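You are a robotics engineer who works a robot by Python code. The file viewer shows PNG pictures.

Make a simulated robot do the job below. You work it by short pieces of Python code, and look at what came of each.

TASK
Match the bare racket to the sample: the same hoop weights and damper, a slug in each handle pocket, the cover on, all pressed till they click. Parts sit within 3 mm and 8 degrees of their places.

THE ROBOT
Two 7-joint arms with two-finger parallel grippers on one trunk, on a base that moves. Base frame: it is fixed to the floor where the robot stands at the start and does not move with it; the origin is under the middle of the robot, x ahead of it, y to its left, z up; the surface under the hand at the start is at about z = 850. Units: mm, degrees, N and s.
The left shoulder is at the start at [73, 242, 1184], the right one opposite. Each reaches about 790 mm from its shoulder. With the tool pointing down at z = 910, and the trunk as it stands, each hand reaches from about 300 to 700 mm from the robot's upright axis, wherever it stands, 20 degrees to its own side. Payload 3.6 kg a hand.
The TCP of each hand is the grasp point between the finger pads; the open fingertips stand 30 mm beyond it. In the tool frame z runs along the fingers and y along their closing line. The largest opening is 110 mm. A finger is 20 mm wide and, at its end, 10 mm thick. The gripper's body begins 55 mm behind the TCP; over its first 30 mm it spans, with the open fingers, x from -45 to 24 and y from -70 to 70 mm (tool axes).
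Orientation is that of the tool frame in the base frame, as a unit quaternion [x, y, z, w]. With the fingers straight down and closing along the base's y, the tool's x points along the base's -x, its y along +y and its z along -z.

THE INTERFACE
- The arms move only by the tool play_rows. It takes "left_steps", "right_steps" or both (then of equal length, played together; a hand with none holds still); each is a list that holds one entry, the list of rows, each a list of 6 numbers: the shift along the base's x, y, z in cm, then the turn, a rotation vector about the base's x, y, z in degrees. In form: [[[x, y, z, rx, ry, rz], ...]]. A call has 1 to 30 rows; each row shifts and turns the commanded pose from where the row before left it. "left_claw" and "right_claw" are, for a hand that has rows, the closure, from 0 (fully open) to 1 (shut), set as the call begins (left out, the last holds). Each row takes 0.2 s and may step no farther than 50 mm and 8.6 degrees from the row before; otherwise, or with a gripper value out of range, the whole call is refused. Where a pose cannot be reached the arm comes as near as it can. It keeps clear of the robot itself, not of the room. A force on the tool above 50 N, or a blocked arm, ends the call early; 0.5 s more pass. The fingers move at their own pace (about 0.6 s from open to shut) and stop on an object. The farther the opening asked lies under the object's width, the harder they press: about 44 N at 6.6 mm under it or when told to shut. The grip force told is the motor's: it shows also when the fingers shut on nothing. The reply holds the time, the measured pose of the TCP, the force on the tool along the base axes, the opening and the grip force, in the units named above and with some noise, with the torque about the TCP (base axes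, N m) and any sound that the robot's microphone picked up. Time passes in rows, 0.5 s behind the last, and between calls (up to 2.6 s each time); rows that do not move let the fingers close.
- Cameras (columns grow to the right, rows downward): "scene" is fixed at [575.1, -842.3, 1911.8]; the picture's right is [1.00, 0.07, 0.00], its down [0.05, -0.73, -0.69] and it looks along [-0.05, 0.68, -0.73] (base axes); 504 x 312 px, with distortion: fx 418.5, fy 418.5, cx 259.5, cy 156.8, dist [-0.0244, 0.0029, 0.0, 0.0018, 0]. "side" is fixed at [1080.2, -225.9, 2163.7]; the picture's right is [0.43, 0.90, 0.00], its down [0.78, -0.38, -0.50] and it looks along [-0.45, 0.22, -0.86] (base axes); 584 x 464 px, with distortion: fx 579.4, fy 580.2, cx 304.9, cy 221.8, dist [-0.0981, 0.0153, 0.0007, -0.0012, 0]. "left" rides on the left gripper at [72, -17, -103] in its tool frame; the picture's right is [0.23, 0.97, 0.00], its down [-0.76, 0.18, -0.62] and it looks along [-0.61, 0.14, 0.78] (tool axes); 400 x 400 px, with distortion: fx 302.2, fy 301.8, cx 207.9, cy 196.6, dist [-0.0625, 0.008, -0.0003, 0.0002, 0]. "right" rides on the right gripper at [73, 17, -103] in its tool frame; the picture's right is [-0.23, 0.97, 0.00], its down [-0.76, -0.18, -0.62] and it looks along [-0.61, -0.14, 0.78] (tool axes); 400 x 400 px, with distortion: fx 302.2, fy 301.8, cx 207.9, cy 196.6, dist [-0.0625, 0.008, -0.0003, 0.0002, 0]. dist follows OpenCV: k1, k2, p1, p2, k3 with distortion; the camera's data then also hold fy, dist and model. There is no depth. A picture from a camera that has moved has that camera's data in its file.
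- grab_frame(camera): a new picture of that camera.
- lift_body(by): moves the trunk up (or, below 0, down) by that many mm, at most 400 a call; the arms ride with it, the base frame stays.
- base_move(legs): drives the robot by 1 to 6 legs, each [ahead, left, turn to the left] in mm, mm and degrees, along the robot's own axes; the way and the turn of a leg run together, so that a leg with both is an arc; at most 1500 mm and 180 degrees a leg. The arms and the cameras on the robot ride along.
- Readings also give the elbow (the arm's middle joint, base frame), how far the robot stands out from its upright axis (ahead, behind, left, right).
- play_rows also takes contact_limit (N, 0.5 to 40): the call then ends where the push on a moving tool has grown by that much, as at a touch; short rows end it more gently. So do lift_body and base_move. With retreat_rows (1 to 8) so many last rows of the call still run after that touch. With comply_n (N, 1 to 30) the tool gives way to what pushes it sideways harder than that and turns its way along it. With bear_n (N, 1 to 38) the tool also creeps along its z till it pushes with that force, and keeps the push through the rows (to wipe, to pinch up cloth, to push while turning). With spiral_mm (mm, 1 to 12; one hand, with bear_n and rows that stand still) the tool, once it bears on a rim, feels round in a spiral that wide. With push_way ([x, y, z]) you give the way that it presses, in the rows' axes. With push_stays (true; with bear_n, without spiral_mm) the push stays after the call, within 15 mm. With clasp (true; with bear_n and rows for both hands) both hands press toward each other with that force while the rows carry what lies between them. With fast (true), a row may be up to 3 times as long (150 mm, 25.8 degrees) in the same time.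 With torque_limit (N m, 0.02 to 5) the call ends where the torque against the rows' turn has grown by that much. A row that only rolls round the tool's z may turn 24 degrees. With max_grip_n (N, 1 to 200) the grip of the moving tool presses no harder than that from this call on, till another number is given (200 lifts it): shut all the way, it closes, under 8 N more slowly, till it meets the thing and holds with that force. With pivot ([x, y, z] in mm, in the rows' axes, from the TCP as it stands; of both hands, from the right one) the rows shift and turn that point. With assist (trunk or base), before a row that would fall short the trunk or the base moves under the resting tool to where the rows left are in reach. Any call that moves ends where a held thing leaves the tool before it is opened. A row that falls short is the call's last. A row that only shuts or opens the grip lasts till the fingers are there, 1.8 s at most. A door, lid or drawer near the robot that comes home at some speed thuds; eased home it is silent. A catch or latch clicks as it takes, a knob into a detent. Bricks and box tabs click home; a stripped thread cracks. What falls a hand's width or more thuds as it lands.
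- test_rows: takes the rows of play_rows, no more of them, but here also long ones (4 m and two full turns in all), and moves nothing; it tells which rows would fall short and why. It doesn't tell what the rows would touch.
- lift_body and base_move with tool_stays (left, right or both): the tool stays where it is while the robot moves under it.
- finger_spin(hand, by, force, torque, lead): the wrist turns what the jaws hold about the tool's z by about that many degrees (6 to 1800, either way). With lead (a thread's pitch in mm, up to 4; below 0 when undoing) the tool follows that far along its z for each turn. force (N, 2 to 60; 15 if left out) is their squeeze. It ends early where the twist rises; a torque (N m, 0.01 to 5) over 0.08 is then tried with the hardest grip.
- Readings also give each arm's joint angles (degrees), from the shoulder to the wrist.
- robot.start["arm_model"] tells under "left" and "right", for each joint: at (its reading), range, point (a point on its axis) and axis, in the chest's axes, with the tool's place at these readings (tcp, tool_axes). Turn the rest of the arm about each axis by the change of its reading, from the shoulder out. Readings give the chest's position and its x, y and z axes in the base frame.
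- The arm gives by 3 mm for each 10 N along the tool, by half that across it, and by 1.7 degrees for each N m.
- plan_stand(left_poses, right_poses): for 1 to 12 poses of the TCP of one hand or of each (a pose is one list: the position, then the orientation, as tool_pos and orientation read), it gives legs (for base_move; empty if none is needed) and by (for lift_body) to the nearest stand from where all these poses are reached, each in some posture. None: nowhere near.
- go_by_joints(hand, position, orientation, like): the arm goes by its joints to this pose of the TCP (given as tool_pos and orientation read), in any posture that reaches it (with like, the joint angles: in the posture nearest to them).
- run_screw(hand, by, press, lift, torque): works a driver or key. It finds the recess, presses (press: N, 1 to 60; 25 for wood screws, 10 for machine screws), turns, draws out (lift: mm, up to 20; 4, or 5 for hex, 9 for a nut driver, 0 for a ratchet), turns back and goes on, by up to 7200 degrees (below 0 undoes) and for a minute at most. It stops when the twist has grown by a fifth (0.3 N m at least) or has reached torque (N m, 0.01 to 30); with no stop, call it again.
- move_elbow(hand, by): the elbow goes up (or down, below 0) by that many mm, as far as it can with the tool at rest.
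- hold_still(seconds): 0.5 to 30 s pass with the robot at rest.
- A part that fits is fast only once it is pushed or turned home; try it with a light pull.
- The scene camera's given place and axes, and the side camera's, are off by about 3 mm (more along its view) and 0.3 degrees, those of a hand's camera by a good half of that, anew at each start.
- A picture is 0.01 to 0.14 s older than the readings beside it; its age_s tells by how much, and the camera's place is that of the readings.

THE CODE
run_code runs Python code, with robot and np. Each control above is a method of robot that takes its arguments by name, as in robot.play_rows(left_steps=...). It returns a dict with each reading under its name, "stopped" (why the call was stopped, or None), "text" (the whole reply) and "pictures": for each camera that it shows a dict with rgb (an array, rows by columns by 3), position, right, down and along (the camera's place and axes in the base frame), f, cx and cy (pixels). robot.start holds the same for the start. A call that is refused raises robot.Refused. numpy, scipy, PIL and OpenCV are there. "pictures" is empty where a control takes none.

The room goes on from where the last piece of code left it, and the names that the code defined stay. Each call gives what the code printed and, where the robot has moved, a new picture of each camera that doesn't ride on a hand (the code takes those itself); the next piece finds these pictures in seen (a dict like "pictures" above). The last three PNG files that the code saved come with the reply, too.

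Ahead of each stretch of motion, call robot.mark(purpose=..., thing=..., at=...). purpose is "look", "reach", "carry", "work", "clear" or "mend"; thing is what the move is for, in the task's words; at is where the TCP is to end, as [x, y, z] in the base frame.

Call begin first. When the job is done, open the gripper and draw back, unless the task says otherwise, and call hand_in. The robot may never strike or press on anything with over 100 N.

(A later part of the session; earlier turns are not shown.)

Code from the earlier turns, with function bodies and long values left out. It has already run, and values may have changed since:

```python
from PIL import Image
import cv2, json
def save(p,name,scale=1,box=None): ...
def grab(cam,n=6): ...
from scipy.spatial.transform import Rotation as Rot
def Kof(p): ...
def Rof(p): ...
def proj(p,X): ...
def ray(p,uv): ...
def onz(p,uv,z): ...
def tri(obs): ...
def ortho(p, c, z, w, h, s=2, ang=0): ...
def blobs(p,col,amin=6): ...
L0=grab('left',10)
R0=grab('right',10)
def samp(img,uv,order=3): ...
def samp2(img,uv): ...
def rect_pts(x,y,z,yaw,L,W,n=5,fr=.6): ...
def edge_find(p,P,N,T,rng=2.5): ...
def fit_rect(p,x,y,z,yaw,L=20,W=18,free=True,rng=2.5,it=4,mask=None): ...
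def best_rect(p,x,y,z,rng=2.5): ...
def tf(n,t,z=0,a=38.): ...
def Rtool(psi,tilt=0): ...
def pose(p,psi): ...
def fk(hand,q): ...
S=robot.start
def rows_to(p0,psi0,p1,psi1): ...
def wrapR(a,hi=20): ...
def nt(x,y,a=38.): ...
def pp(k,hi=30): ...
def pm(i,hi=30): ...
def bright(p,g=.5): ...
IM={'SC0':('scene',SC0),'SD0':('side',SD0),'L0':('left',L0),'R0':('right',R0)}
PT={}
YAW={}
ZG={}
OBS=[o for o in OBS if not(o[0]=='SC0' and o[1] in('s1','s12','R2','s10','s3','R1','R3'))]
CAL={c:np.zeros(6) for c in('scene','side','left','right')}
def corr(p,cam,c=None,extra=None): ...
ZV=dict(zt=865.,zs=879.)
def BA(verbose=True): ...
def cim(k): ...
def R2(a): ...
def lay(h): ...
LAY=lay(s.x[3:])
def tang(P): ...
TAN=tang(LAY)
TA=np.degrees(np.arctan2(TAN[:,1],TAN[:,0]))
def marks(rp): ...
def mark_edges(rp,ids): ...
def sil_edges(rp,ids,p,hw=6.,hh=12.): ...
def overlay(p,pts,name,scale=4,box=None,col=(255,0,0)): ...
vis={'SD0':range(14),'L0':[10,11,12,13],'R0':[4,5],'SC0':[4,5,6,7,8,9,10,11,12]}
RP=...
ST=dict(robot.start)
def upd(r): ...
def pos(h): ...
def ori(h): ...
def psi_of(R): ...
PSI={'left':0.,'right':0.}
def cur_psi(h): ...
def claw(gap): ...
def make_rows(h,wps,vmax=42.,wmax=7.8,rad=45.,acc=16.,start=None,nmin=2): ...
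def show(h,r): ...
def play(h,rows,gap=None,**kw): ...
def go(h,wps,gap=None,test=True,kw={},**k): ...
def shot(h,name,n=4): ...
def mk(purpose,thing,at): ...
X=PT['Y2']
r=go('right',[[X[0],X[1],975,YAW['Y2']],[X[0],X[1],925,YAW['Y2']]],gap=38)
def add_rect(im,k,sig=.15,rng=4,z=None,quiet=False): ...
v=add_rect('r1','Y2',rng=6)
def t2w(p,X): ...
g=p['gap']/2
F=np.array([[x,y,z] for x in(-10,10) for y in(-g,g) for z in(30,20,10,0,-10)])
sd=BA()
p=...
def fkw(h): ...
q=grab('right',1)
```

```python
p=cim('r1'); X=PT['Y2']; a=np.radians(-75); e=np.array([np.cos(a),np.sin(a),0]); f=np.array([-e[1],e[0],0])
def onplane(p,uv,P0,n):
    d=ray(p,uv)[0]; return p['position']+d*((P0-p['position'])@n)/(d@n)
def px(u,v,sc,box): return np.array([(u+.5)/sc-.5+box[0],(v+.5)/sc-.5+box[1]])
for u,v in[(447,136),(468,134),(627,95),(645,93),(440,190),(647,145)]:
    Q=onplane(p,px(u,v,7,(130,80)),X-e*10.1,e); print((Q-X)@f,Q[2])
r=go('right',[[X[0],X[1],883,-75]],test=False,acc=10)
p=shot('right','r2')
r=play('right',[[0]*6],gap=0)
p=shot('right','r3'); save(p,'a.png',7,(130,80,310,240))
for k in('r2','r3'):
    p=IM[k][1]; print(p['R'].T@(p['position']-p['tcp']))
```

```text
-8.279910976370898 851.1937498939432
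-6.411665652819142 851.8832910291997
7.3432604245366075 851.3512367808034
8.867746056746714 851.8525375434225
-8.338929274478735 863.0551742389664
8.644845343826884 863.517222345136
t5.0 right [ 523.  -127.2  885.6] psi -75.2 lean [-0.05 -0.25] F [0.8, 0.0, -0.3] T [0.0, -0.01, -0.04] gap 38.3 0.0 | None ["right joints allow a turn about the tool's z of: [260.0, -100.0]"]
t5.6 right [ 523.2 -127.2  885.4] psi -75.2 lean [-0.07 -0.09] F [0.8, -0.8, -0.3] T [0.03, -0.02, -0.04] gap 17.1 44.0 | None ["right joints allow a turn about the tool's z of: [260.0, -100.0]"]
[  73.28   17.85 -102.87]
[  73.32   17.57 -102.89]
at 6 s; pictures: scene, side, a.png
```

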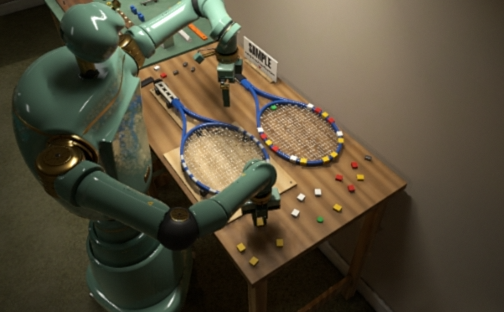

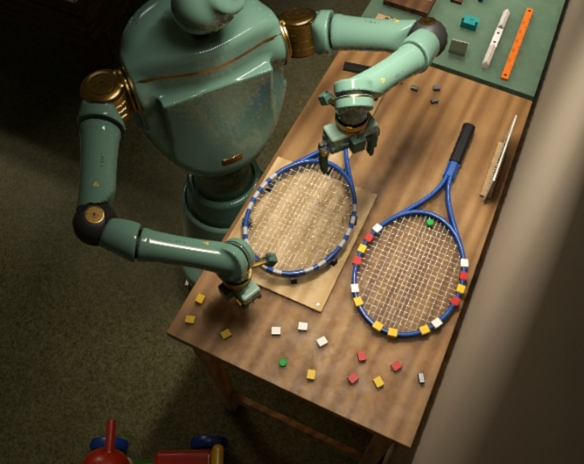

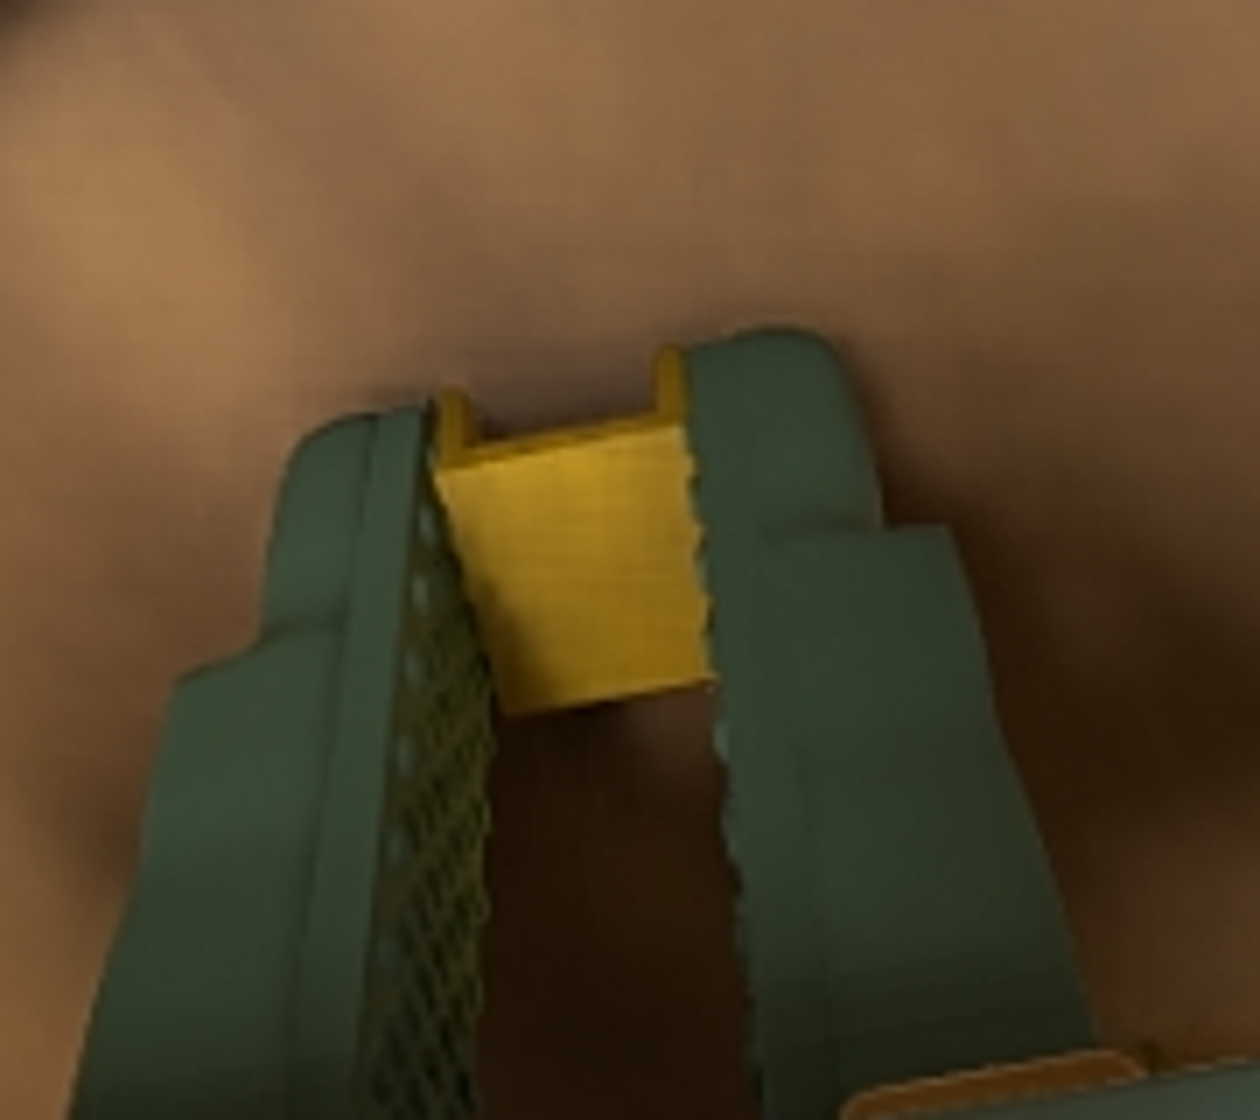

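```python
MOUNT={'right':(np.array([73.,17,-103]),None),'left':(np.array([72.,-17,-103]),None)}
for k in('r1','r2','r3'):
    p=cim(k); raw=IM[k][1]
    v,e,E=fit_rect(p,PT['Y2'][0],PT['Y2'][1],863.3,-75,20.3,17.3,True,4)
    off=raw['tcp']+raw['R']@MOUNT['right'][0]-raw['position']
    print(k,v,round(e,2),'tcp-based shift',off, (Rot.from_matrix(Rof(raw)@raw['R'])*Rot.from_matrix(Rof(R0)@Rot.from_quat(S['right_orientation']).as_matrix()).inv()).as_rotvec(degrees=True))
print(fkw('right'),pos('right'))
```

```text
r1 [ 523.78 -128.59  -74.99   20.38   17.29] 0.07 tcp-based shift [ 1.58 -0.41  0.56] [ 0.13  0.04 -0.07]
r2 [ 526.58 -128.27  -74.18   20.54   17.4 ] 0.1 tcp-based shift [-0.75 -0.49  0.13] [0.02 0.11 0.09]
r3 [ 524.37 -129.19  -77.09   20.54   19.21] 0.77 tcp-based shift [-0.47 -0.45  0.1 ] [0.01 0.   0.  ]
[ 523.74 -126.11  884.95] [ 523.2 -127.2  885.4]
at 6 s; pictures: none, as the robot has not moved
```

```python
def wr(a,ref): return (a-ref+90)%180-90+ref
C,A=marks(RP); print(np.c_[C,A])
i=5; ps=wr(A[i],-20); mk('carry','yellow hoop weight',[*C[i],932])
p0=pos('right')
r=go('right',[[p0[0],p0[1],970,cur_psi('right')],[*C[i],970,ps],[*C[i],950,ps]],rad=40)
p=shot('right','r4'); save(p,'a.png',2.5)
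print(p['R'].T@(p['position']-p['tcp']))
```

```text
[[252.17  76.69 -71.6 ]
 [266.71  43.94 -61.62]
 [287.05  13.49 -52.03]
 [311.34 -13.22 -42.64]
 [374.57 -53.75 -20.89]
 [408.34 -62.48  -8.42]
 [482.57 -50.11  28.44]
 [511.7  -26.32  50.05]
 [538.63  43.95  86.91]
 [536.81  78.78  99.38]
 [509.71 148.83 121.13]
 [488.38 177.96 130.52]
 [462.61 203.97 140.11]
 [433.42 224.75 150.09]]
t8.6 right [407.6 -61.4 948.9] psi -8.5 lean [ 0.11 -0.01] F [-0.1, -0.4, 0.6] T [0.01, -0.01, 0.0] gap 17.1 43.8 | None ["right joints allow a turn about the tool's z of: [310.0, -60.0]"]
[  72.16   16.84 -103.36]
at 9 s; pictures: scene, side, a.png
```

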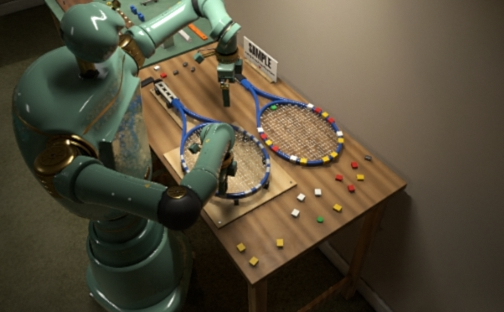

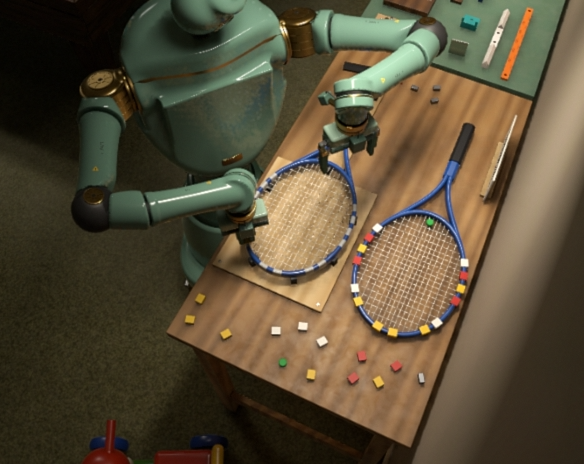

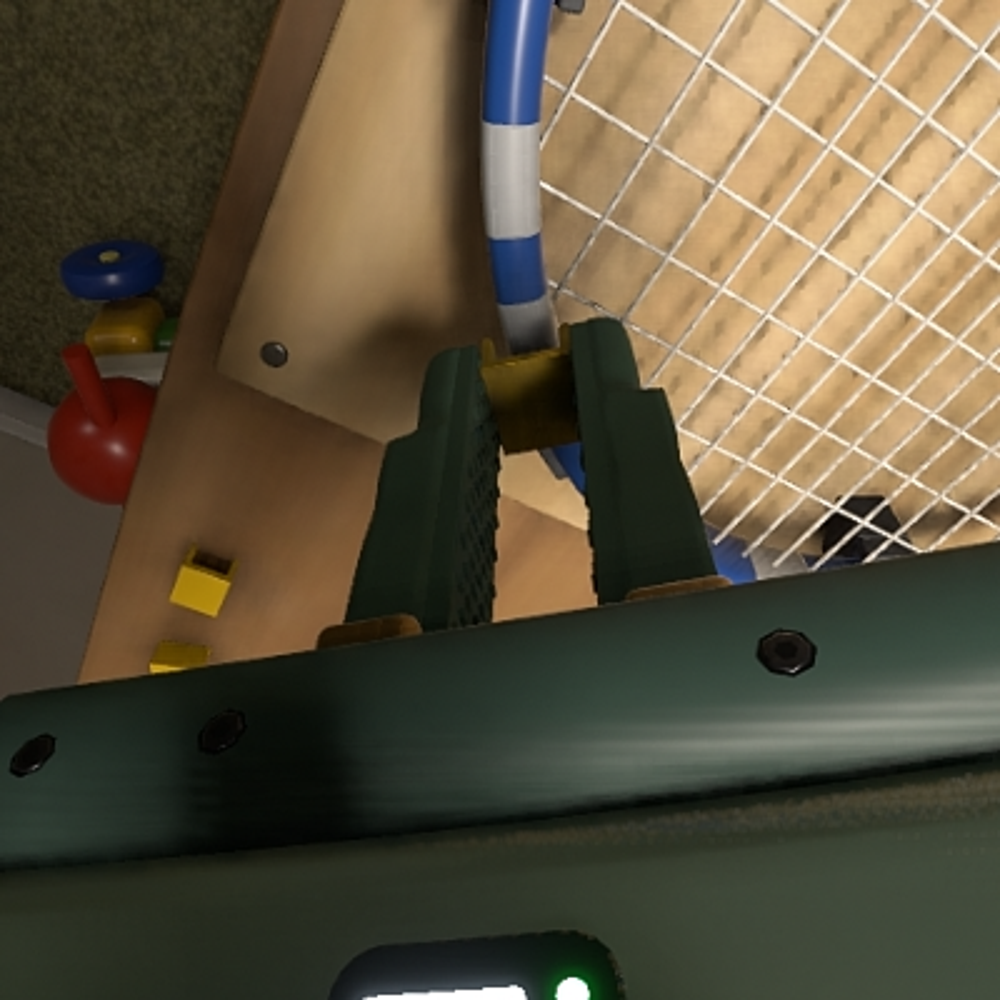

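```python
RM={'right':Rof(R0)@Rot.from_quat(S['right_orientation']).as_matrix(),'left':Rof(L0)@Rot.from_quat(S['left_orientation']).as_matrix()}
RM['right']=Rot.from_matrix([RM['right']]+[Rof(IM[k][1])@IM[k][1]['R'] for k in('r1','r2','r3','r4')]).mean().as_matrix()
MT={'right':np.array([73.,17,-103]),'left':np.array([72.2,-17,-103])}
R0['tcp']=np.array(S['right_tool_pos']); L0['tcp']=np.array(S['left_tool_pos'])
def tcpcam(h,p):
    p.setdefault('pos_given',p['position'].copy()); p['R']=Rof(p).T@RM[h]; p['position']=p['tcp']+p['R']@MT[h]
for k,(h,p) in IM.items():
    if h in MT: tcpcam(h,p)
def shot(h,name,n=4):
    p=grab(h,n); p['tcp']=pos(h); p['gap']=ST[h+'_finger_gap']; tcpcam(h,p); IM[name]=(h,p); return p
EX={}
p=cim('r2'); v,e,E=fit_rect(p,525,-128.6,863.3,-75,20.3,17.3,True,4); OBS.append(('r2','Y2',proj(p,np.r_[v[:2],863.3]),.2))
PT['Y1'][2]=ZV['zt']; add_rect('r4','Y1',rng=3)
sd=BA(); print(EX)
ims=[ortho(cim(k),RP[:2],895,290,380,2.2,RP[2]) for k in('R0','r4','L0')]
Image.fromarray(np.concatenate(ims,1)).save('a.png')
```

```text
r4 Y1 [ 475.53 -213.59  -51.26   20.76   17.38] 0.06 was [ 476.16 -217.6 ] -50.5
scene [-0.59  0.74 -1.81 -0.23  0.13  0.07] [2.42 2.54 2.75 0.11 0.11 0.13]
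side [-0.62  0.49  1.21  0.01 -0.01 -0.04] [2.62 2.7  2.76 0.11 0.11 0.11]
left [ 1.18  0.28  0.43 -0.05  0.14 -0.1 ] [1.29 1.27 1.49 0.15 0.15 0.14]
right [-2.2  -1.11 -2.17  0.08 -0.13  0.04] [0.89 1.18 1.22 0.13 0.13 0.11]
{'zt': (861.3, np.float64(1.73)), 'zs': (876.41, np.float64(1.88))}
{'SD0': 0.03, 'R0': 0.04, 'L0': 0.05, 'SC0': 0.07, 'r1': 0.03, 'r2': 0.05, 'r4': 0.03}
{'L0': array([ 0.  ,  0.04, -0.  ,  0.  , -0.  ,  0.01]), 'R0': array([-0.04,  0.06, -0.09,  0.01,  0.01,  0.  ]), 'r1': array([ 0.33, -0.06,  0.03, -0.  , -0.02,  0.01]), 'r2': array([-0.29,  0.13, -0.09,  0.01,  0.01, -0.01]), 'r4': array([ 0.01, -0.16,  0.16, -0.02, -0.01, -0.01])}
at 9 s; pictures: a.png
```

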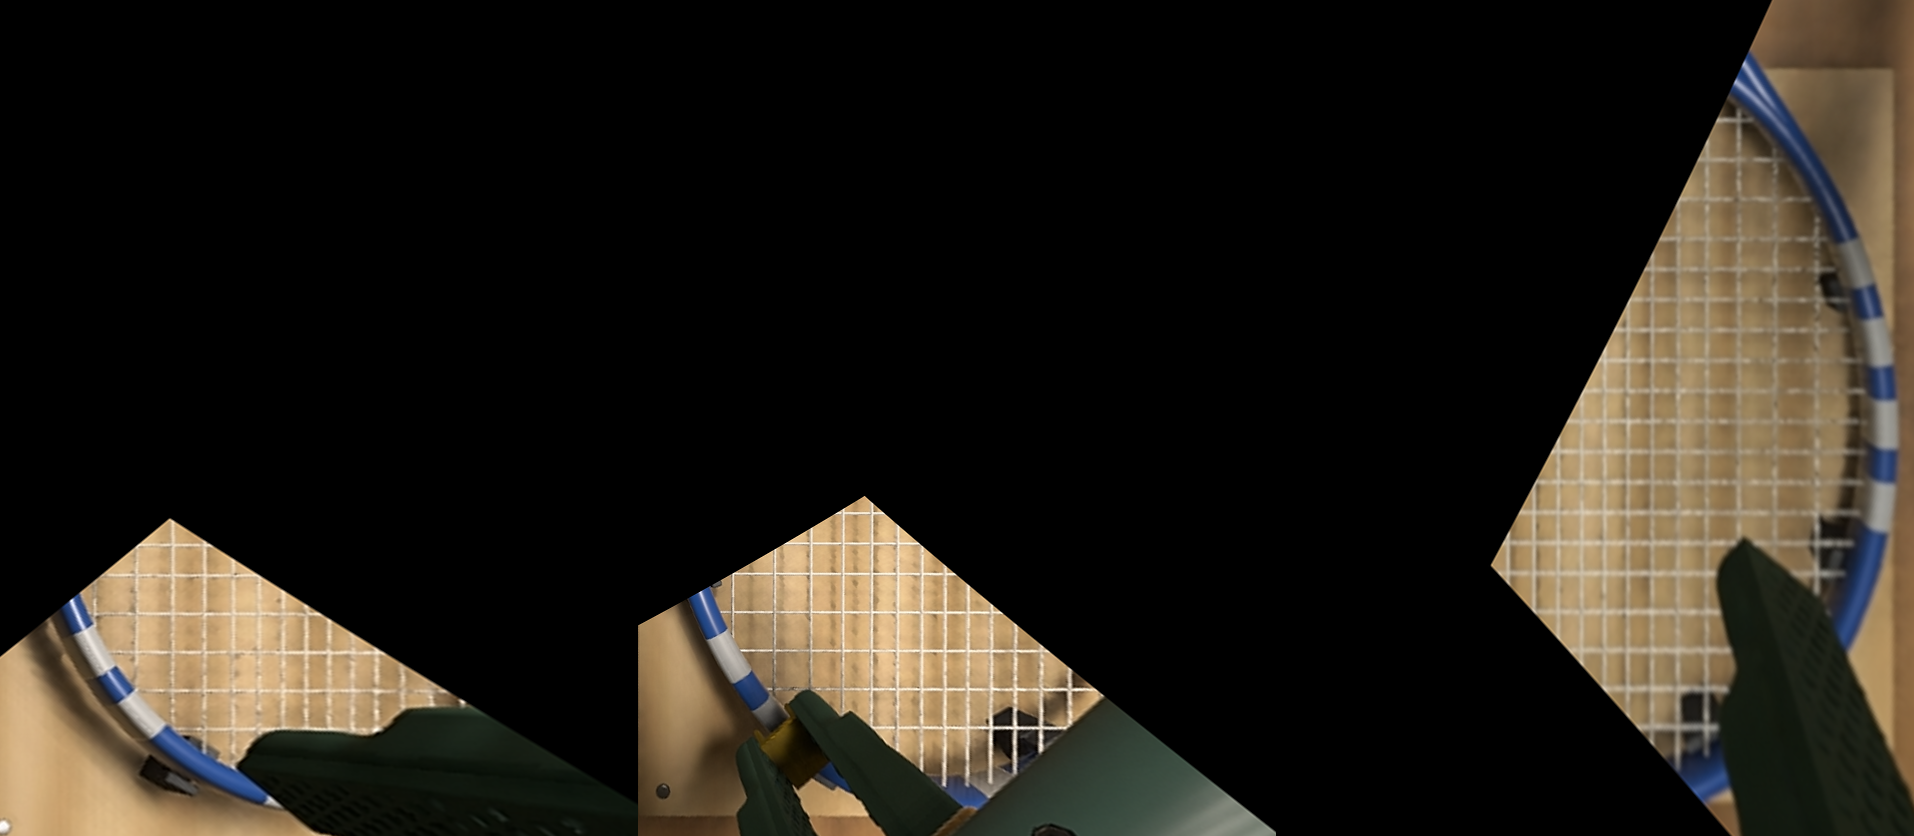

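```python
from scipy.signal import find_peaks
from scipy.ndimage import gaussian_filter1d
def gmask(p,d=5):
    a=p['rgb'].astype(int); m=((a[...,1]>=a[...,0]-1)&(a[...,1]>=a[...,2]-2)&(a[...,0]<130))|(a.max(2)<35)
    m=cv2.morphologyEx(m.astype(np.uint8),cv2.MORPH_OPEN,np.ones((5,5),np.uint8))
    H,W=m.shape; yy,xx=np.mgrid[:H,:W]
    m|=(yy>(278-xx*.155 if p['h']=='right' else 203+xx*.16)).astype(np.uint8)
    return cv2.dilate(m,np.ones((2*d+1,2*d+1),np.uint8))>0
for k,(h,p) in IM.items(): p['h']=h
for k in('R0','r4','L0'):
    p=cim(k); s=4; o=ortho(p,RP[:2],894,290,380,s,RP[2]).astype(float)[...,2]
    q=dict(p); q['rgb']=np.repeat((~gmask(p)).astype(np.uint8)[...,None]*255,3,2); m=ortho(q,RP[:2],894,290,380,s,RP[2])[...,0]>250
    U,V=np.meshgrid((np.arange(290*s)+.5)/s-145,-((np.arange(380*s)+.5)/s-190)); m&=np.hypot(U/118,(V+5)/158)<1
    for ax,co in((0,U[0]),(1,V[:,0])):
        hp=gaussian_filter1d(o,2,axis=1-ax)-gaussian_filter1d(o,8,axis=1-ax)
        pr=(hp*m).sum(ax)/np.maximum(m.sum(ax),40); pk,_=find_peaks(pr,height=4,distance=25)
        print(k,'mains' if ax==0 else 'cross',co[pk])
```

```text
R0 mains [-101.62  -82.12  -65.88  -51.38  -38.38  -26.38  -15.38   -5.12    5.38   16.12   27.12   38.88   49.62]
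R0 cross [ -49.38  -57.38  -71.38  -88.88 -106.38 -123.88 -141.38 -149.62]
r4 mains [-101.62  -82.38  -65.88  -58.62  -51.12  -38.12  -26.12  -15.12   -4.62    5.88   16.38   27.62   39.38   52.38   62.62]
r4 cross [ -43.12  -50.38  -56.88  -70.88  -88.38 -106.12 -123.88 -141.38]
L0 mains [-39.62 -27.88 -16.88  -6.12   4.38  15.12  26.12  37.88  51.12  65.62  82.12 101.12]
L0 cross [ 117.38   99.38   81.38   67.38   53.62   39.62   25.88   12.12   -1.88  -15.88  -29.62  -43.62  -57.38  -71.12  -88.88 -106.38 -123.88 -141.38 -151.12]
at 9 s; pictures: none, as the robot has not moved
```

```python
PAR=dict(RP=RP[:3].copy(),zstr=np.array([893.5]),zb=np.array([905.]),
 M=np.array([5.25,15.8,26.8,38.5,51.3,65.8,82.2,101.4]),
 CR=np.array([-141.4,-123.9,-106.3,-88.7,-71.1,-57.3,-43.5,-29.6,-15.8,-1.9,12.1,25.9,39.7,53.6,67.4,81.4,99.3,117.3,135.2]),
 hw=np.array([6.]),ml=np.array([10.]),zt=np.array([ZV['zt']]),zs=np.array([ZV['zs']]))
PRI=dict(M=(PAR['M'].copy(),1.),CR=(PAR['CR'].copy(),1.),hw=(6.,1.),ml=(10.,.5))
def rk(par,xy,z):
    xy=np.atleast_2d(xy); return np.c_[xy@R2(par['RP'][2]).T+par['RP'][:2],np.broadcast_to(z,len(xy))]
def mains(par): return np.r_[-par['M'][::-1],par['M']]
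GOBS={}; MOBS={}
def find_grid(im,p=None,rng=3.):
    p=cim(im) if p is None else p; Mx=mains(PAR); CR=PAR['CR']; I,J=np.meshgrid(range(16),range(19),indexing='ij'); I=I.ravel(); J=J.ravel()
    xy=np.c_[Mx[I],CR[J]]; uv=proj(p,rk(PAR,xy,PAR['zstr']))
    ok=(np.hypot(xy[:,0]/116,(xy[:,1]+5)/156)<1)&(uv>12).all(1)&(uv<388).all(1); gm=gmask(p,9); out=[]
    s=np.arange(-rng-2,rng+2.01,.1); al=np.array([-5,-4,-3,-2,2,3,4,5.])
    for n in np.where(ok)[0]:
        if gm[int(uv[n,1]),int(uv[n,0])]: continue
        d=[];good=True
        for ax in(0,1):
            G=np.zeros((len(al),len(s),2))+xy[n]; G[...,ax]+=s[None]; G[...,1-ax]+=al[:,None]
            pr=np.median(samp2(p['rgb'],proj(p,rk(PAR,G.reshape(-1,2),PAR['zstr'])).reshape(len(al),len(s),2))[...,2],0)
            hp=gaussian_filter1d(pr,4)-gaussian_filter1d(pr,15); k=20+np.argmax(hp[20:-20])
            if hp[k]<5 or k<=20 or k>=len(s)-21: good=False;break
            w=np.clip(hp[k-8:k+9]-hp[k]*.5,0,None); d.append((w*s[k-8:k+9]).sum()/w.sum())
        if good: out.append((I[n],J[n],*proj(p,rk(PAR,xy[n]+d,PAR['zstr']))[0],*d))
    out=np.array(out).reshape(-1,6)
    if len(out)>3:
        med=np.median(out[:,4:],0); keep=np.abs(out[:,4:]-med).max(1)<1.3; print(im,'grid',keep.sum(),'/',len(out),'shift',med,'sd',out[keep,4:].std(0)); out=out[keep]
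    GOBS[im]=out[:,:4]; return out
def mark_pts(par,ids,sg):
    ids=np.array(ids); return rk(par,LAY[ids]+TAN[ids]*np.array(sg)[:,None]*par['ml'],par['zb']-.3)
def find_marks(im,ends,rng=3.,p=None):
    p=cim(im) if p is None else p; ids=[e[0] for e in ends]; sg=[e[1] for e in ends]
    N=np.c_[TAN[ids]@R2(PAR['RP'][2]).T,np.zeros(len(ids))]*np.array(sg)[:,None]; T=np.c_[-N[:,1],N[:,0],N[:,2]]
    P=mark_pts(PAR,ids,sg); E,n,st=edge_find(p,P,N,T,rng); MOBS[im]=(ids,sg,E,n); return ((E-proj(p,P))*n).sum(1)
def both(ids): return [(i,s) for i in ids for s in(-1,1)]
STAND={}; SOF={}
def BA(verbose=True,fixcal=False):
    names=sorted({o[1] for o in OBS}); cams=list(CAL); ims=sorted({o[0] for o in OBS}|set(GOBS)|set(MOBS)); hims=[i for i in ims if IM[i][0] in MT]
    idx={}; x0=[]
    def add(k,v): idx[k]=np.arange(len(x0),len(x0)+len(v)); x0.extend(v)
    for c in cams: add(('c',c),CAL[c])
    for z in PAR: add(('z',z),PAR[z])
    for h in hims: add(('e',h),EX.get(h,np.zeros(6)))
    for k in names: add(('p',k),PT[k][:2] if k in ZG else PT[k])
    x0=np.array(x0,float); by={}
    for o in OBS: by.setdefault(o[0],[]).append(o)
    def P(x,k): return np.r_[x[idx['p',k]],x[idx['z',ZG[k]]]] if k in ZG else x[idx['p',k]]
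    def blk(x,im):
        cam,p=IM[im]; q=corr(p,cam,x[idx['c',cam]],x[idx['e',im]] if im in hims else None); par={z:x[idx['z',z]] for z in PAR}; r=[np.zeros(0)]
        if im in by:
            os=by[im]; r.append(((proj(q,np.array([P(x,o[1]) for o in os]))-np.array([o[2] for o in os]))/np.array([o[3] for o in os])[:,None]).ravel())
        if im in GOBS and len(GOBS[im]):
            g=GOBS[im]; r.append(((proj(q,rk(par,np.c_[mains(par)[g[:,0].astype(int)],par['CR'][g[:,1].astype(int)]],par['zstr']))-g[:,2:4])/.4).ravel())
        if im in MOBS:
            ids,sg,E,n=MOBS[im]; r.append(((proj(q,mark_pts(par,ids,sg))-E)*n).sum(1)/(.4 if im in hims else .2))
        return np.concatenate(r)
    dep={im:np.concatenate([idx['c',IM[im][0]]]+([idx['e',im]] if im in hims else [])+[idx['z',z] for z in PAR if z in('zt','zs') or im in GOBS or im in MOBS]+[idx['p',k] for k in {o[1] for o in by.get(im,[])}]) for im in ims}
    pm_=x0.copy(); ps=np.full(len(x0),200.)
    for c in cams: pm_[idx['c',c]]=0; ps[idx['c',c]]=[3,3,5,.3,.3,.3] if c not in MT else [1.6,1.6,2,.17,.17,.17]
    for h in hims: pm_[idx['e',h]]=0; ps[idx['e',h]]=IM[h][1].get('sig',[.45,.45,.45,.06,.06,.06])
    for z,(v,s) in PRI.items(): pm_[idx['z',z]]=v; ps[idx['z',z]]=s
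    x=x0.copy()
    for it in range(4):
        H=np.diag(1/ps**2); g=(x-pm_)/ps**2; rms={}
        for im in ims:
            r=blk(x,im)
            if not len(r): continue
            d=dep[im]; J=np.zeros((len(r),len(d)))
            for j,c in enumerate(d):
                y=x.copy(); y[c]+=1e-3; J[:,j]=(blk(y,im)-r)/1e-3
            w=1/np.sqrt(1+(r/1.5)**2) if it else np.ones(len(r)); H[np.ix_(d,d)]+=J.T@(J*w[:,None]); g[d]+=J.T@(r*w); rms[im]=round(float(np.sqrt((r**2).mean())),2)
        x=x-np.linalg.solve(H,g)
    sd=np.sqrt(np.diag(np.linalg.inv(H)))
    for c in cams: CAL[c]=x[idx['c',c]].copy()
    for z in PAR: PAR[z]=x[idx['z',z]].copy()
    for h in hims: EX[h]=x[idx['e',h]].copy()
    for k in names: PT[k]=P(x,k)
    if verbose:
        for c in cams: print(c,CAL[c],sd[idx['c',c]])
        print({z:(PAR[z],sd[idx['z',z]]) for z in PAR if z not in('M','CR')}); print(rms)
    return {k:sd[idx['p',k]] for k in names}
for k in('R0','r4','L0'): find_grid(k)
for k,ids in vis.items(): find_marks(k,both(ids),3 if k in('L0','R0') else 2)
print(find_marks('r4',both([4])+[(5,-1)],5))
sd=BA(); print(EX); print(PAR['M'],PAR['CR'])
```

```text
R0 grid 27 / 27 shift [ 0.5  -0.04] sd [0.21 0.12]
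r4 grid 42 / 42 shift [0.86 0.09] sd [0.42 0.14]
L0 grid 98 / 98 shift [-0.51 -0.23] sd [0.37 0.14]
[ 3.66 -0.36  1.93]
scene [-0.84  2.5  -2.75 -0.15  0.14  0.05] [2.14 2.18 2.19 0.09 0.1  0.11]
side [-0.71  0.35  0.07  0.01  0.01 -0.05] [2.38 2.34 2.11 0.1  0.1  0.09]
left [ 2.08  0.68  0.8  -0.01  0.06 -0.15] [0.92 1.09 1.2  0.12 0.12 0.11]
right [-2.67 -1.33 -2.38  0.13 -0.05  0.02] [0.64 0.95 1.05 0.1  0.09 0.09]
{'RP': (array([386.89,  96.4 ,  39.15]), array([0.67, 0.61, 0.1 ])), 'zstr': (array([894.53]), array([1.4])), 'zb': (array([905.62]), array([1.42])), 'hw': (array([6.]), array([1.])), 'ml': (array([10.77]), array([0.07])), 'zt': (array([860.78]), array([1.45])), 'zs': (array([876.5]), array([1.5]))}
{'L0': 0.22, 'R0': 0.56, 'SC0': 0.48, 'SD0': 0.49, 'r1': 0.11, 'r2': 0.14, 'r4': 0.26}
{'L0': array([ 0.03,  0.18,  0.  , -0.01, -0.  ,  0.02]), 'R0': array([-0.18,  0.05,  0.24,  0.  ,  0.01,  0.  ]), 'r1': array([ 0.34, -0.03,  0.02, -0.  , -0.02,  0.01]), 'r2': array([-0.28,  0.23, -0.16,  0.01,  0.01, -0.01]), 'r4': array([ 0.11, -0.35, -0.08, -0.01, -0.  , -0.01])}
[  5.24  15.86  26.8   38.67  51.66  66.19  82.71 101.69] [-141.83 -124.36 -106.87  -89.35  -71.85  -58.    -44.    -30.2   -16.3    -2.45   11.47   25.26   39.14   53.05   66.88   80.73   98.74  116.78  135.2 ]
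at 9 s; pictures: none, as the robot has not moved
```

```python
def tool_cam(im):
    """the corrected camera in the tool frame"""
    h,p=IM[im]; q=corr(p,h); o=dict(q); o['position']=p['R'].T@(q['position']-p['tcp']); o['right'],o['down'],o['along']=Rof(q)@p['R']; return o
def true_tcp(im):
    h,p=IM[im]; q=cim(im); t=tool_cam(im); R=Rof(q).T@Rof(t); return q['position']-R@t['position'],R
def inhand(im,z,L=20.2,W=17.2,x0=0.):
    t=tool_cam(im); x=x0
    for it in range(3):
        ys=np.linspace(-4.5,4.5,7); out=[]
        for sg in(1,-1):
            P=np.c_[np.full(7,x+sg*L/2),ys,np.full(7,z)]; N=np.tile([sg,0,0.],(7,1)); T=np.tile([0,1.,0],(7,1))
            E,n,st=edge_find(t,P,N,T,4 if it==0 else 2); Q=onz(t,E,z); out.append((np.median(Q[:,0]),np.degrees(np.polyfit(Q[:,1],Q[:,0],1)[0]),st.mean()))
        x=(out[0][0]+out[1][0])/2
    return x,out
T3,Rr=true_tcp('r2'); print('from pick',Rr.T@(PT['Y2']-T3))
T3,Rr=true_tcp('r3'); zin=(Rr.T@(PT['Y2']-T3))[2]; print(zin)
print(inhand('r3',zin),inhand('r4',zin))
def mark_world(i): return rk(PAR,LAY[i],PAR['zb'])[0], TA[i]+PAR['RP'][2]
T4,R4=true_tcp('r4'); print(T4,pos('right'),'mark in tool',R4.T@(mark_world(5)[0]-T4))
t=tool_cam('r4'); g=8.6; xin=inhand('r4',zin)[0]
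F=np.array([[x,y,z] for x in(-10,10) for y in(-g,g) for z in(30,20,10,0,-10)]); Wp=np.array([[xin+x,y,zin+z] for x in(-10,10) for y in(-8.5,8.5) for z in(0,12)])
p=cim('r4'); q=dict(p); q['rgb']=bright(p,.6)
S_=sil_edges(np.r_[PAR['RP'],PAR['zb']],[4,5],p)[0]
overlay(q,[proj(t,F),proj(t,Wp),proj(p,mark_pts(PAR,[4,4,5,5],[-1,1,-1,1])),proj(p,S_)],'a.png',7,(150,40,280,210))
```

```text
from pick [-2.16  0.25 24.65]
24.62162134686455
(np.float64(-2.626402281378283), [(np.float64(7.947241820378551), np.float64(-0.10503443111471149), np.float32(80.244156)), (np.float64(-13.200046383135117), np.float64(-0.4003746339543852), np.float32(91.526))]) (np.float64(-2.4856338579952393), [(np.float64(8.125965040075087), np.float64(-0.12655005635739922), np.float32(46.79349)), (np.float64(-13.097232756065566), np.float64(0.3027338339703693), np.float32(70.04112))])
[407.71 -61.78 948.83] [407.6 -61.4 948.9] mark in tool [ 0.4  -0.21 43.21]
at 9 s; pictures: a.png
```

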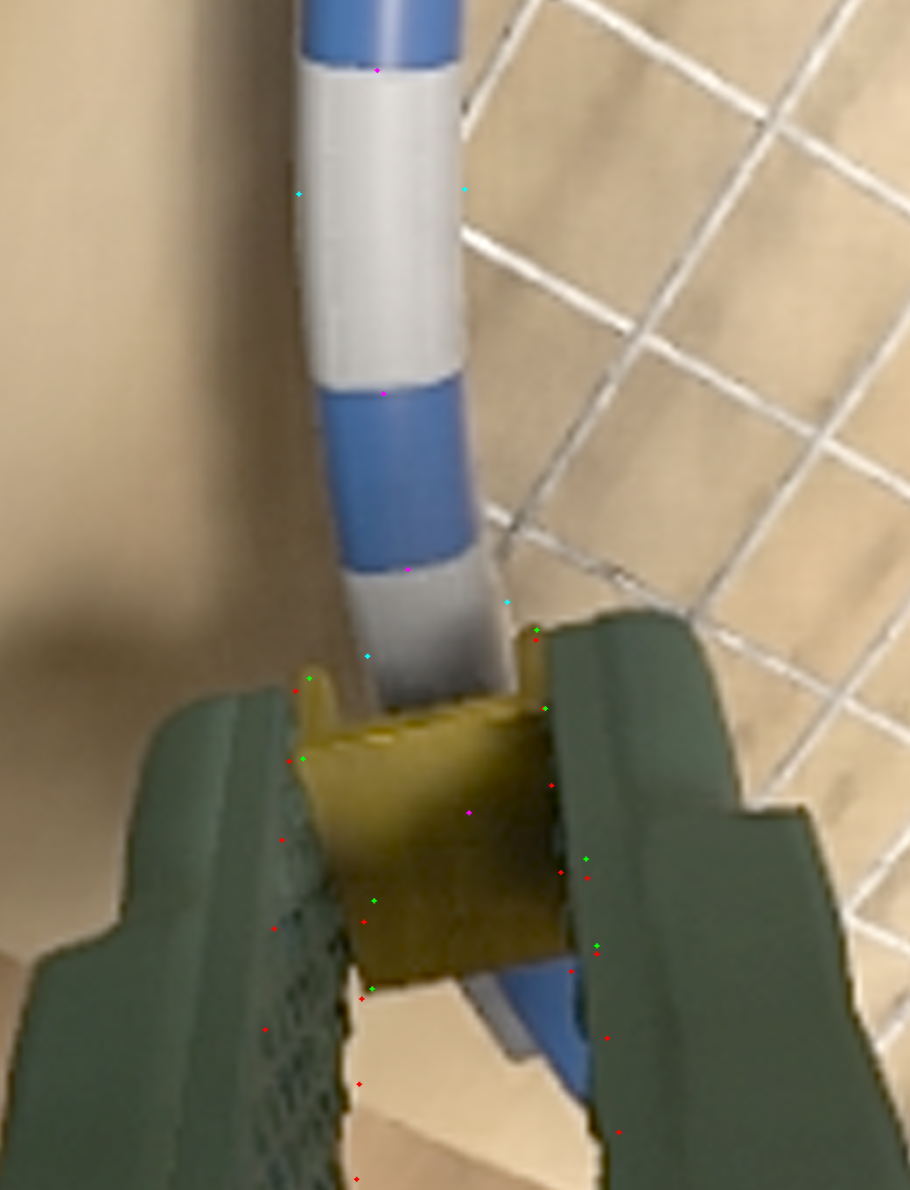

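```python
h='right'; Mw,a=mark_world(5); ps=wr(a,-10); Rt=Rtool(ps).as_matrix()
inh=np.array([-2.3,0.1,zin]); tgt=Mw+[0,0,2.5]-Rt@inh+(pos(h)-T4); print(tgt)
mk('work','yellow hoop weight',tgt)
d=tgt-pos(h)
rows=[[d[0]/20,d[1]/20,-.3,0,0,(ps-cur_psi(h))/2]]*2+[[0,0,-.3,0,0,0]]*2+[[0,0,-.15,0,0,0]]*5
r=play(h,rows,contact_limit=6)
p=shot(h,'r5'); q=dict(p); q['rgb']=bright(p,.6); save(q,'a.png',6,(150,40,280,210))
```

```text
[404.86 -61.22 932.81]
t10.6 right [404.8 -62.6 931.3] psi -8.6 lean [ 0.11 -0.12] F [-0.6, -0.2, 5.3] T [-0.06, -0.04, -0.01] gap 17.1 43.8 | None ["right joints allow a turn about the tool's z of: [310.0, -70.0]", 'heard: snap']
at 11 s; pictures: scene, side, a.png
```

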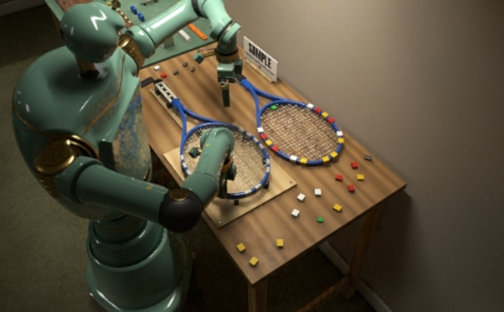

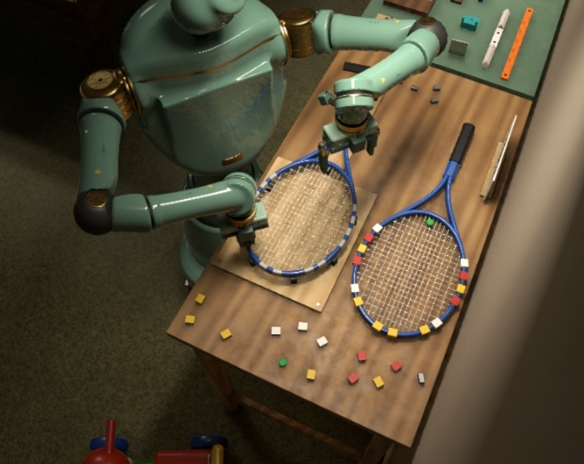

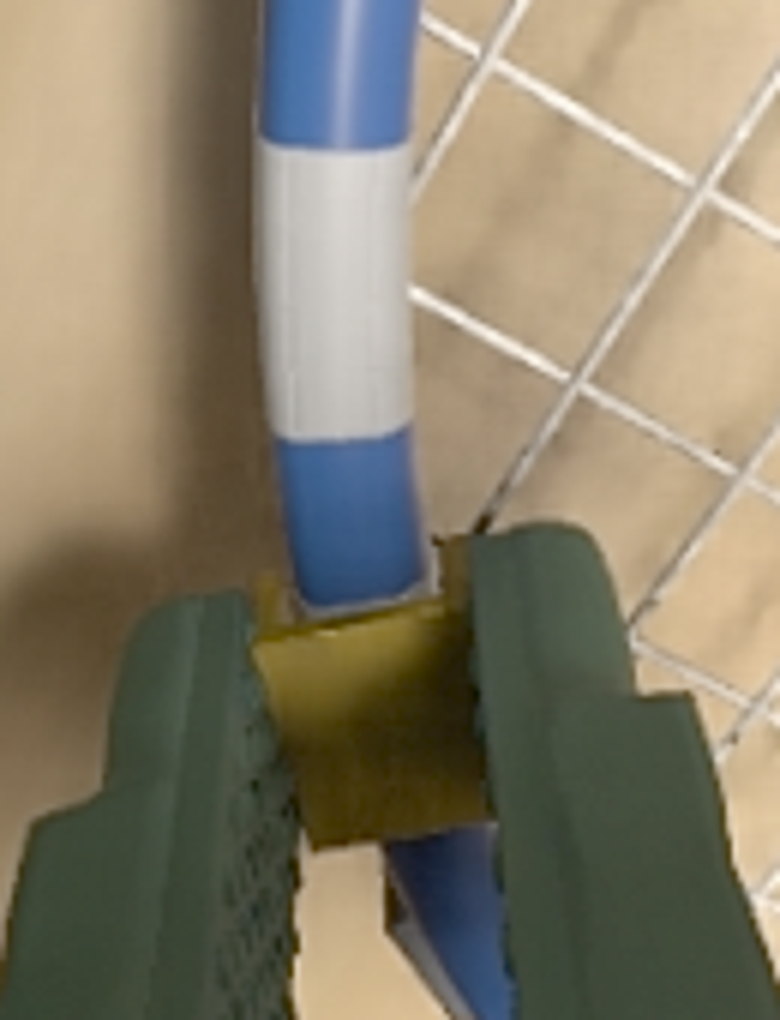

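```python
find_grid('r5'); print(find_marks('r5',both([4]),4)); sd=BA(False)
def held_vs_mark(im,i,zin):
    T,R=true_tcp(im); x,o=inhand(im,zin,21,x0=-1); Wc=T+R@[x,0,zin]; Mw,a=mark_world(i); d=Wc-Mw; e=R2(a).T@d[:2]
    print('in hand x %.2f len %.2f; weight-mark along %.2f across %.2f up %.2f; yaw err %.1f'%(x,o[0][0]-o[1][0],e[0],e[1],d[2],wr(psi_of(Rot.from_matrix(R))-a,0)))
held_vs_mark('r5',5,zin)
r=play(h,[[0,0,.13,0,0,0]]*2+[[0]*6]*2)
```

```text
Traceback (most recent call last):
  File "code27", line 2, in <module>
    find_grid('r5'); print(find_marks('r5',both([4]),4)); sd=BA(False)
    ~~~~~~~~~^^^^^^
  File "code24", line 14, in find_grid
    ok=(np.hypot(xy[:,0]/116,(xy[:,1]+5)/156)<1)&(uv>12).all(1)&(uv<388).all(1); gm=gmask(p,9); out=[]
                                                                                    ~~~~~^^^^^
  File "code23", line 8, in gmask
    m|=(yy>(278-xx*.155 if p['h']=='right' else 203+xx*.16)).astype(np.uint8)
                           ~^^^^^
KeyError: 'h'
at 11 s; pictures: none, as the robot has not moved
```

```python
def shot(h,name,n=4):
    p=grab(h,n); p['h']=h; p['tcp']=pos(h); p['gap']=ST[h+'_finger_gap']; tcpcam(h,p); IM[name]=(h,p); return p
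IM['r5'][1]['h']='right'; h='right'
find_grid('r5'); print(find_marks('r5',both([4]),4)); sd=BA(False)
def held_vs_mark(im,i,zin):
    T,R=true_tcp(im); x,o=inhand(im,zin,21,x0=-1); Wc=T+R@[x,0,zin]; Mw,a=mark_world(i); d=Wc-Mw; e=R2(a).T@d[:2]
    print('in hand x %.2f len %.2f; weight-mark along %.2f across %.2f up %.2f; yaw err %.1f'%(x,o[0][0]-o[1][0],e[0],e[1],d[2],wr(psi_of(Rot.from_matrix(R))-a,0)))
held_vs_mark('r5',5,zin)
r=play(h,[[0,0,.13,0,0,0]]*2+[[0]*6]*2)
```

```text
r5 grid 34 / 34 shift [-1.25 -0.28] sd [0.15 0.09]
[ 0.25 -1.99]
in hand x -2.83 len 21.30; weight-mark along 0.69 across -0.22 up 1.71; yaw err -0.2
t11.5 right [405.3 -62.5 931.4] psi -8.6 lean [ 0.11 -0.12] F [0.1, 0.5, -0.9] T [-0.04, -0.07, -0.01] gap 17.0 44.4 | None ["right joints allow a turn about the tool's z of: [310.0, -70.0]"]
at 12 s; pictures: scene, side
```

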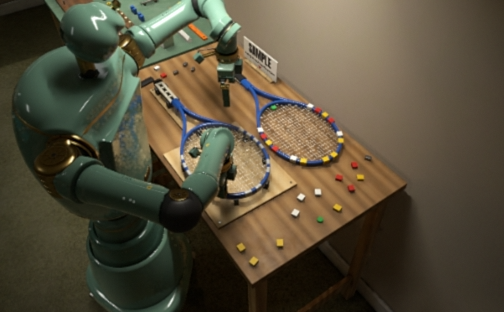

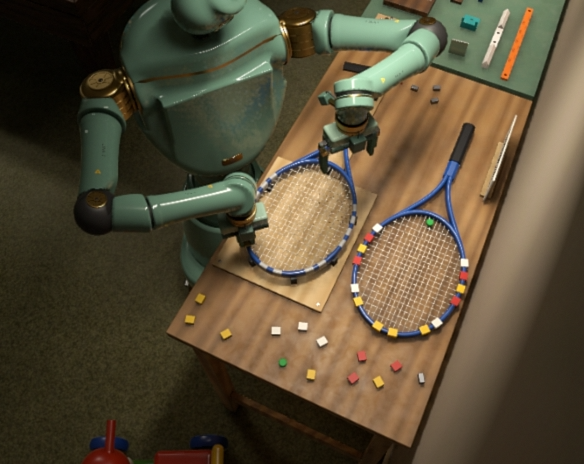

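```python
r=play(h,[[0,0,.12,0,0,0]]+[[0]*6]*2)
```

```text
t12.2 right [404.6 -61.2 934. ] psi -8.6 lean [-0.01 -0.11] F [-0.5, -0.8, -1.0] T [-0.03, 0.0, 0.02] gap 17.0 44.3 | None ["right joints allow a turn about the tool's z of: [310.0, -70.0]"]
at 12 s; pictures: scene, side
```

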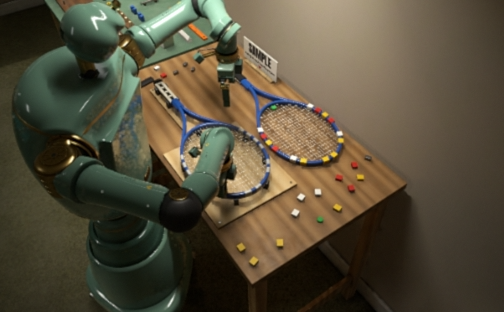

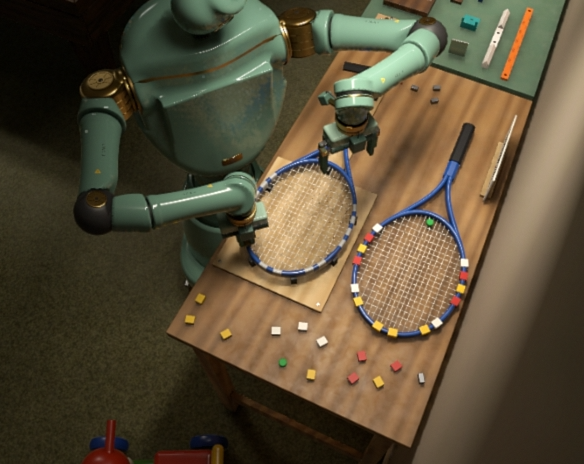

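```python
p=shot(h,'r6'); a=bright(IM['r5'][1],.6); b=bright(p,.6)
save(np.concatenate([a[0:220,150:330],b[0:220,150:330]],1),'a.png',4.5)
d=np.abs(a.astype(int)-b).sum(2).clip(0,255).astype(np.uint8); save(np.repeat(d[...,None],3,2),'b.png',2)
```

```text
at 12 s; pictures: a.png, b.png
```

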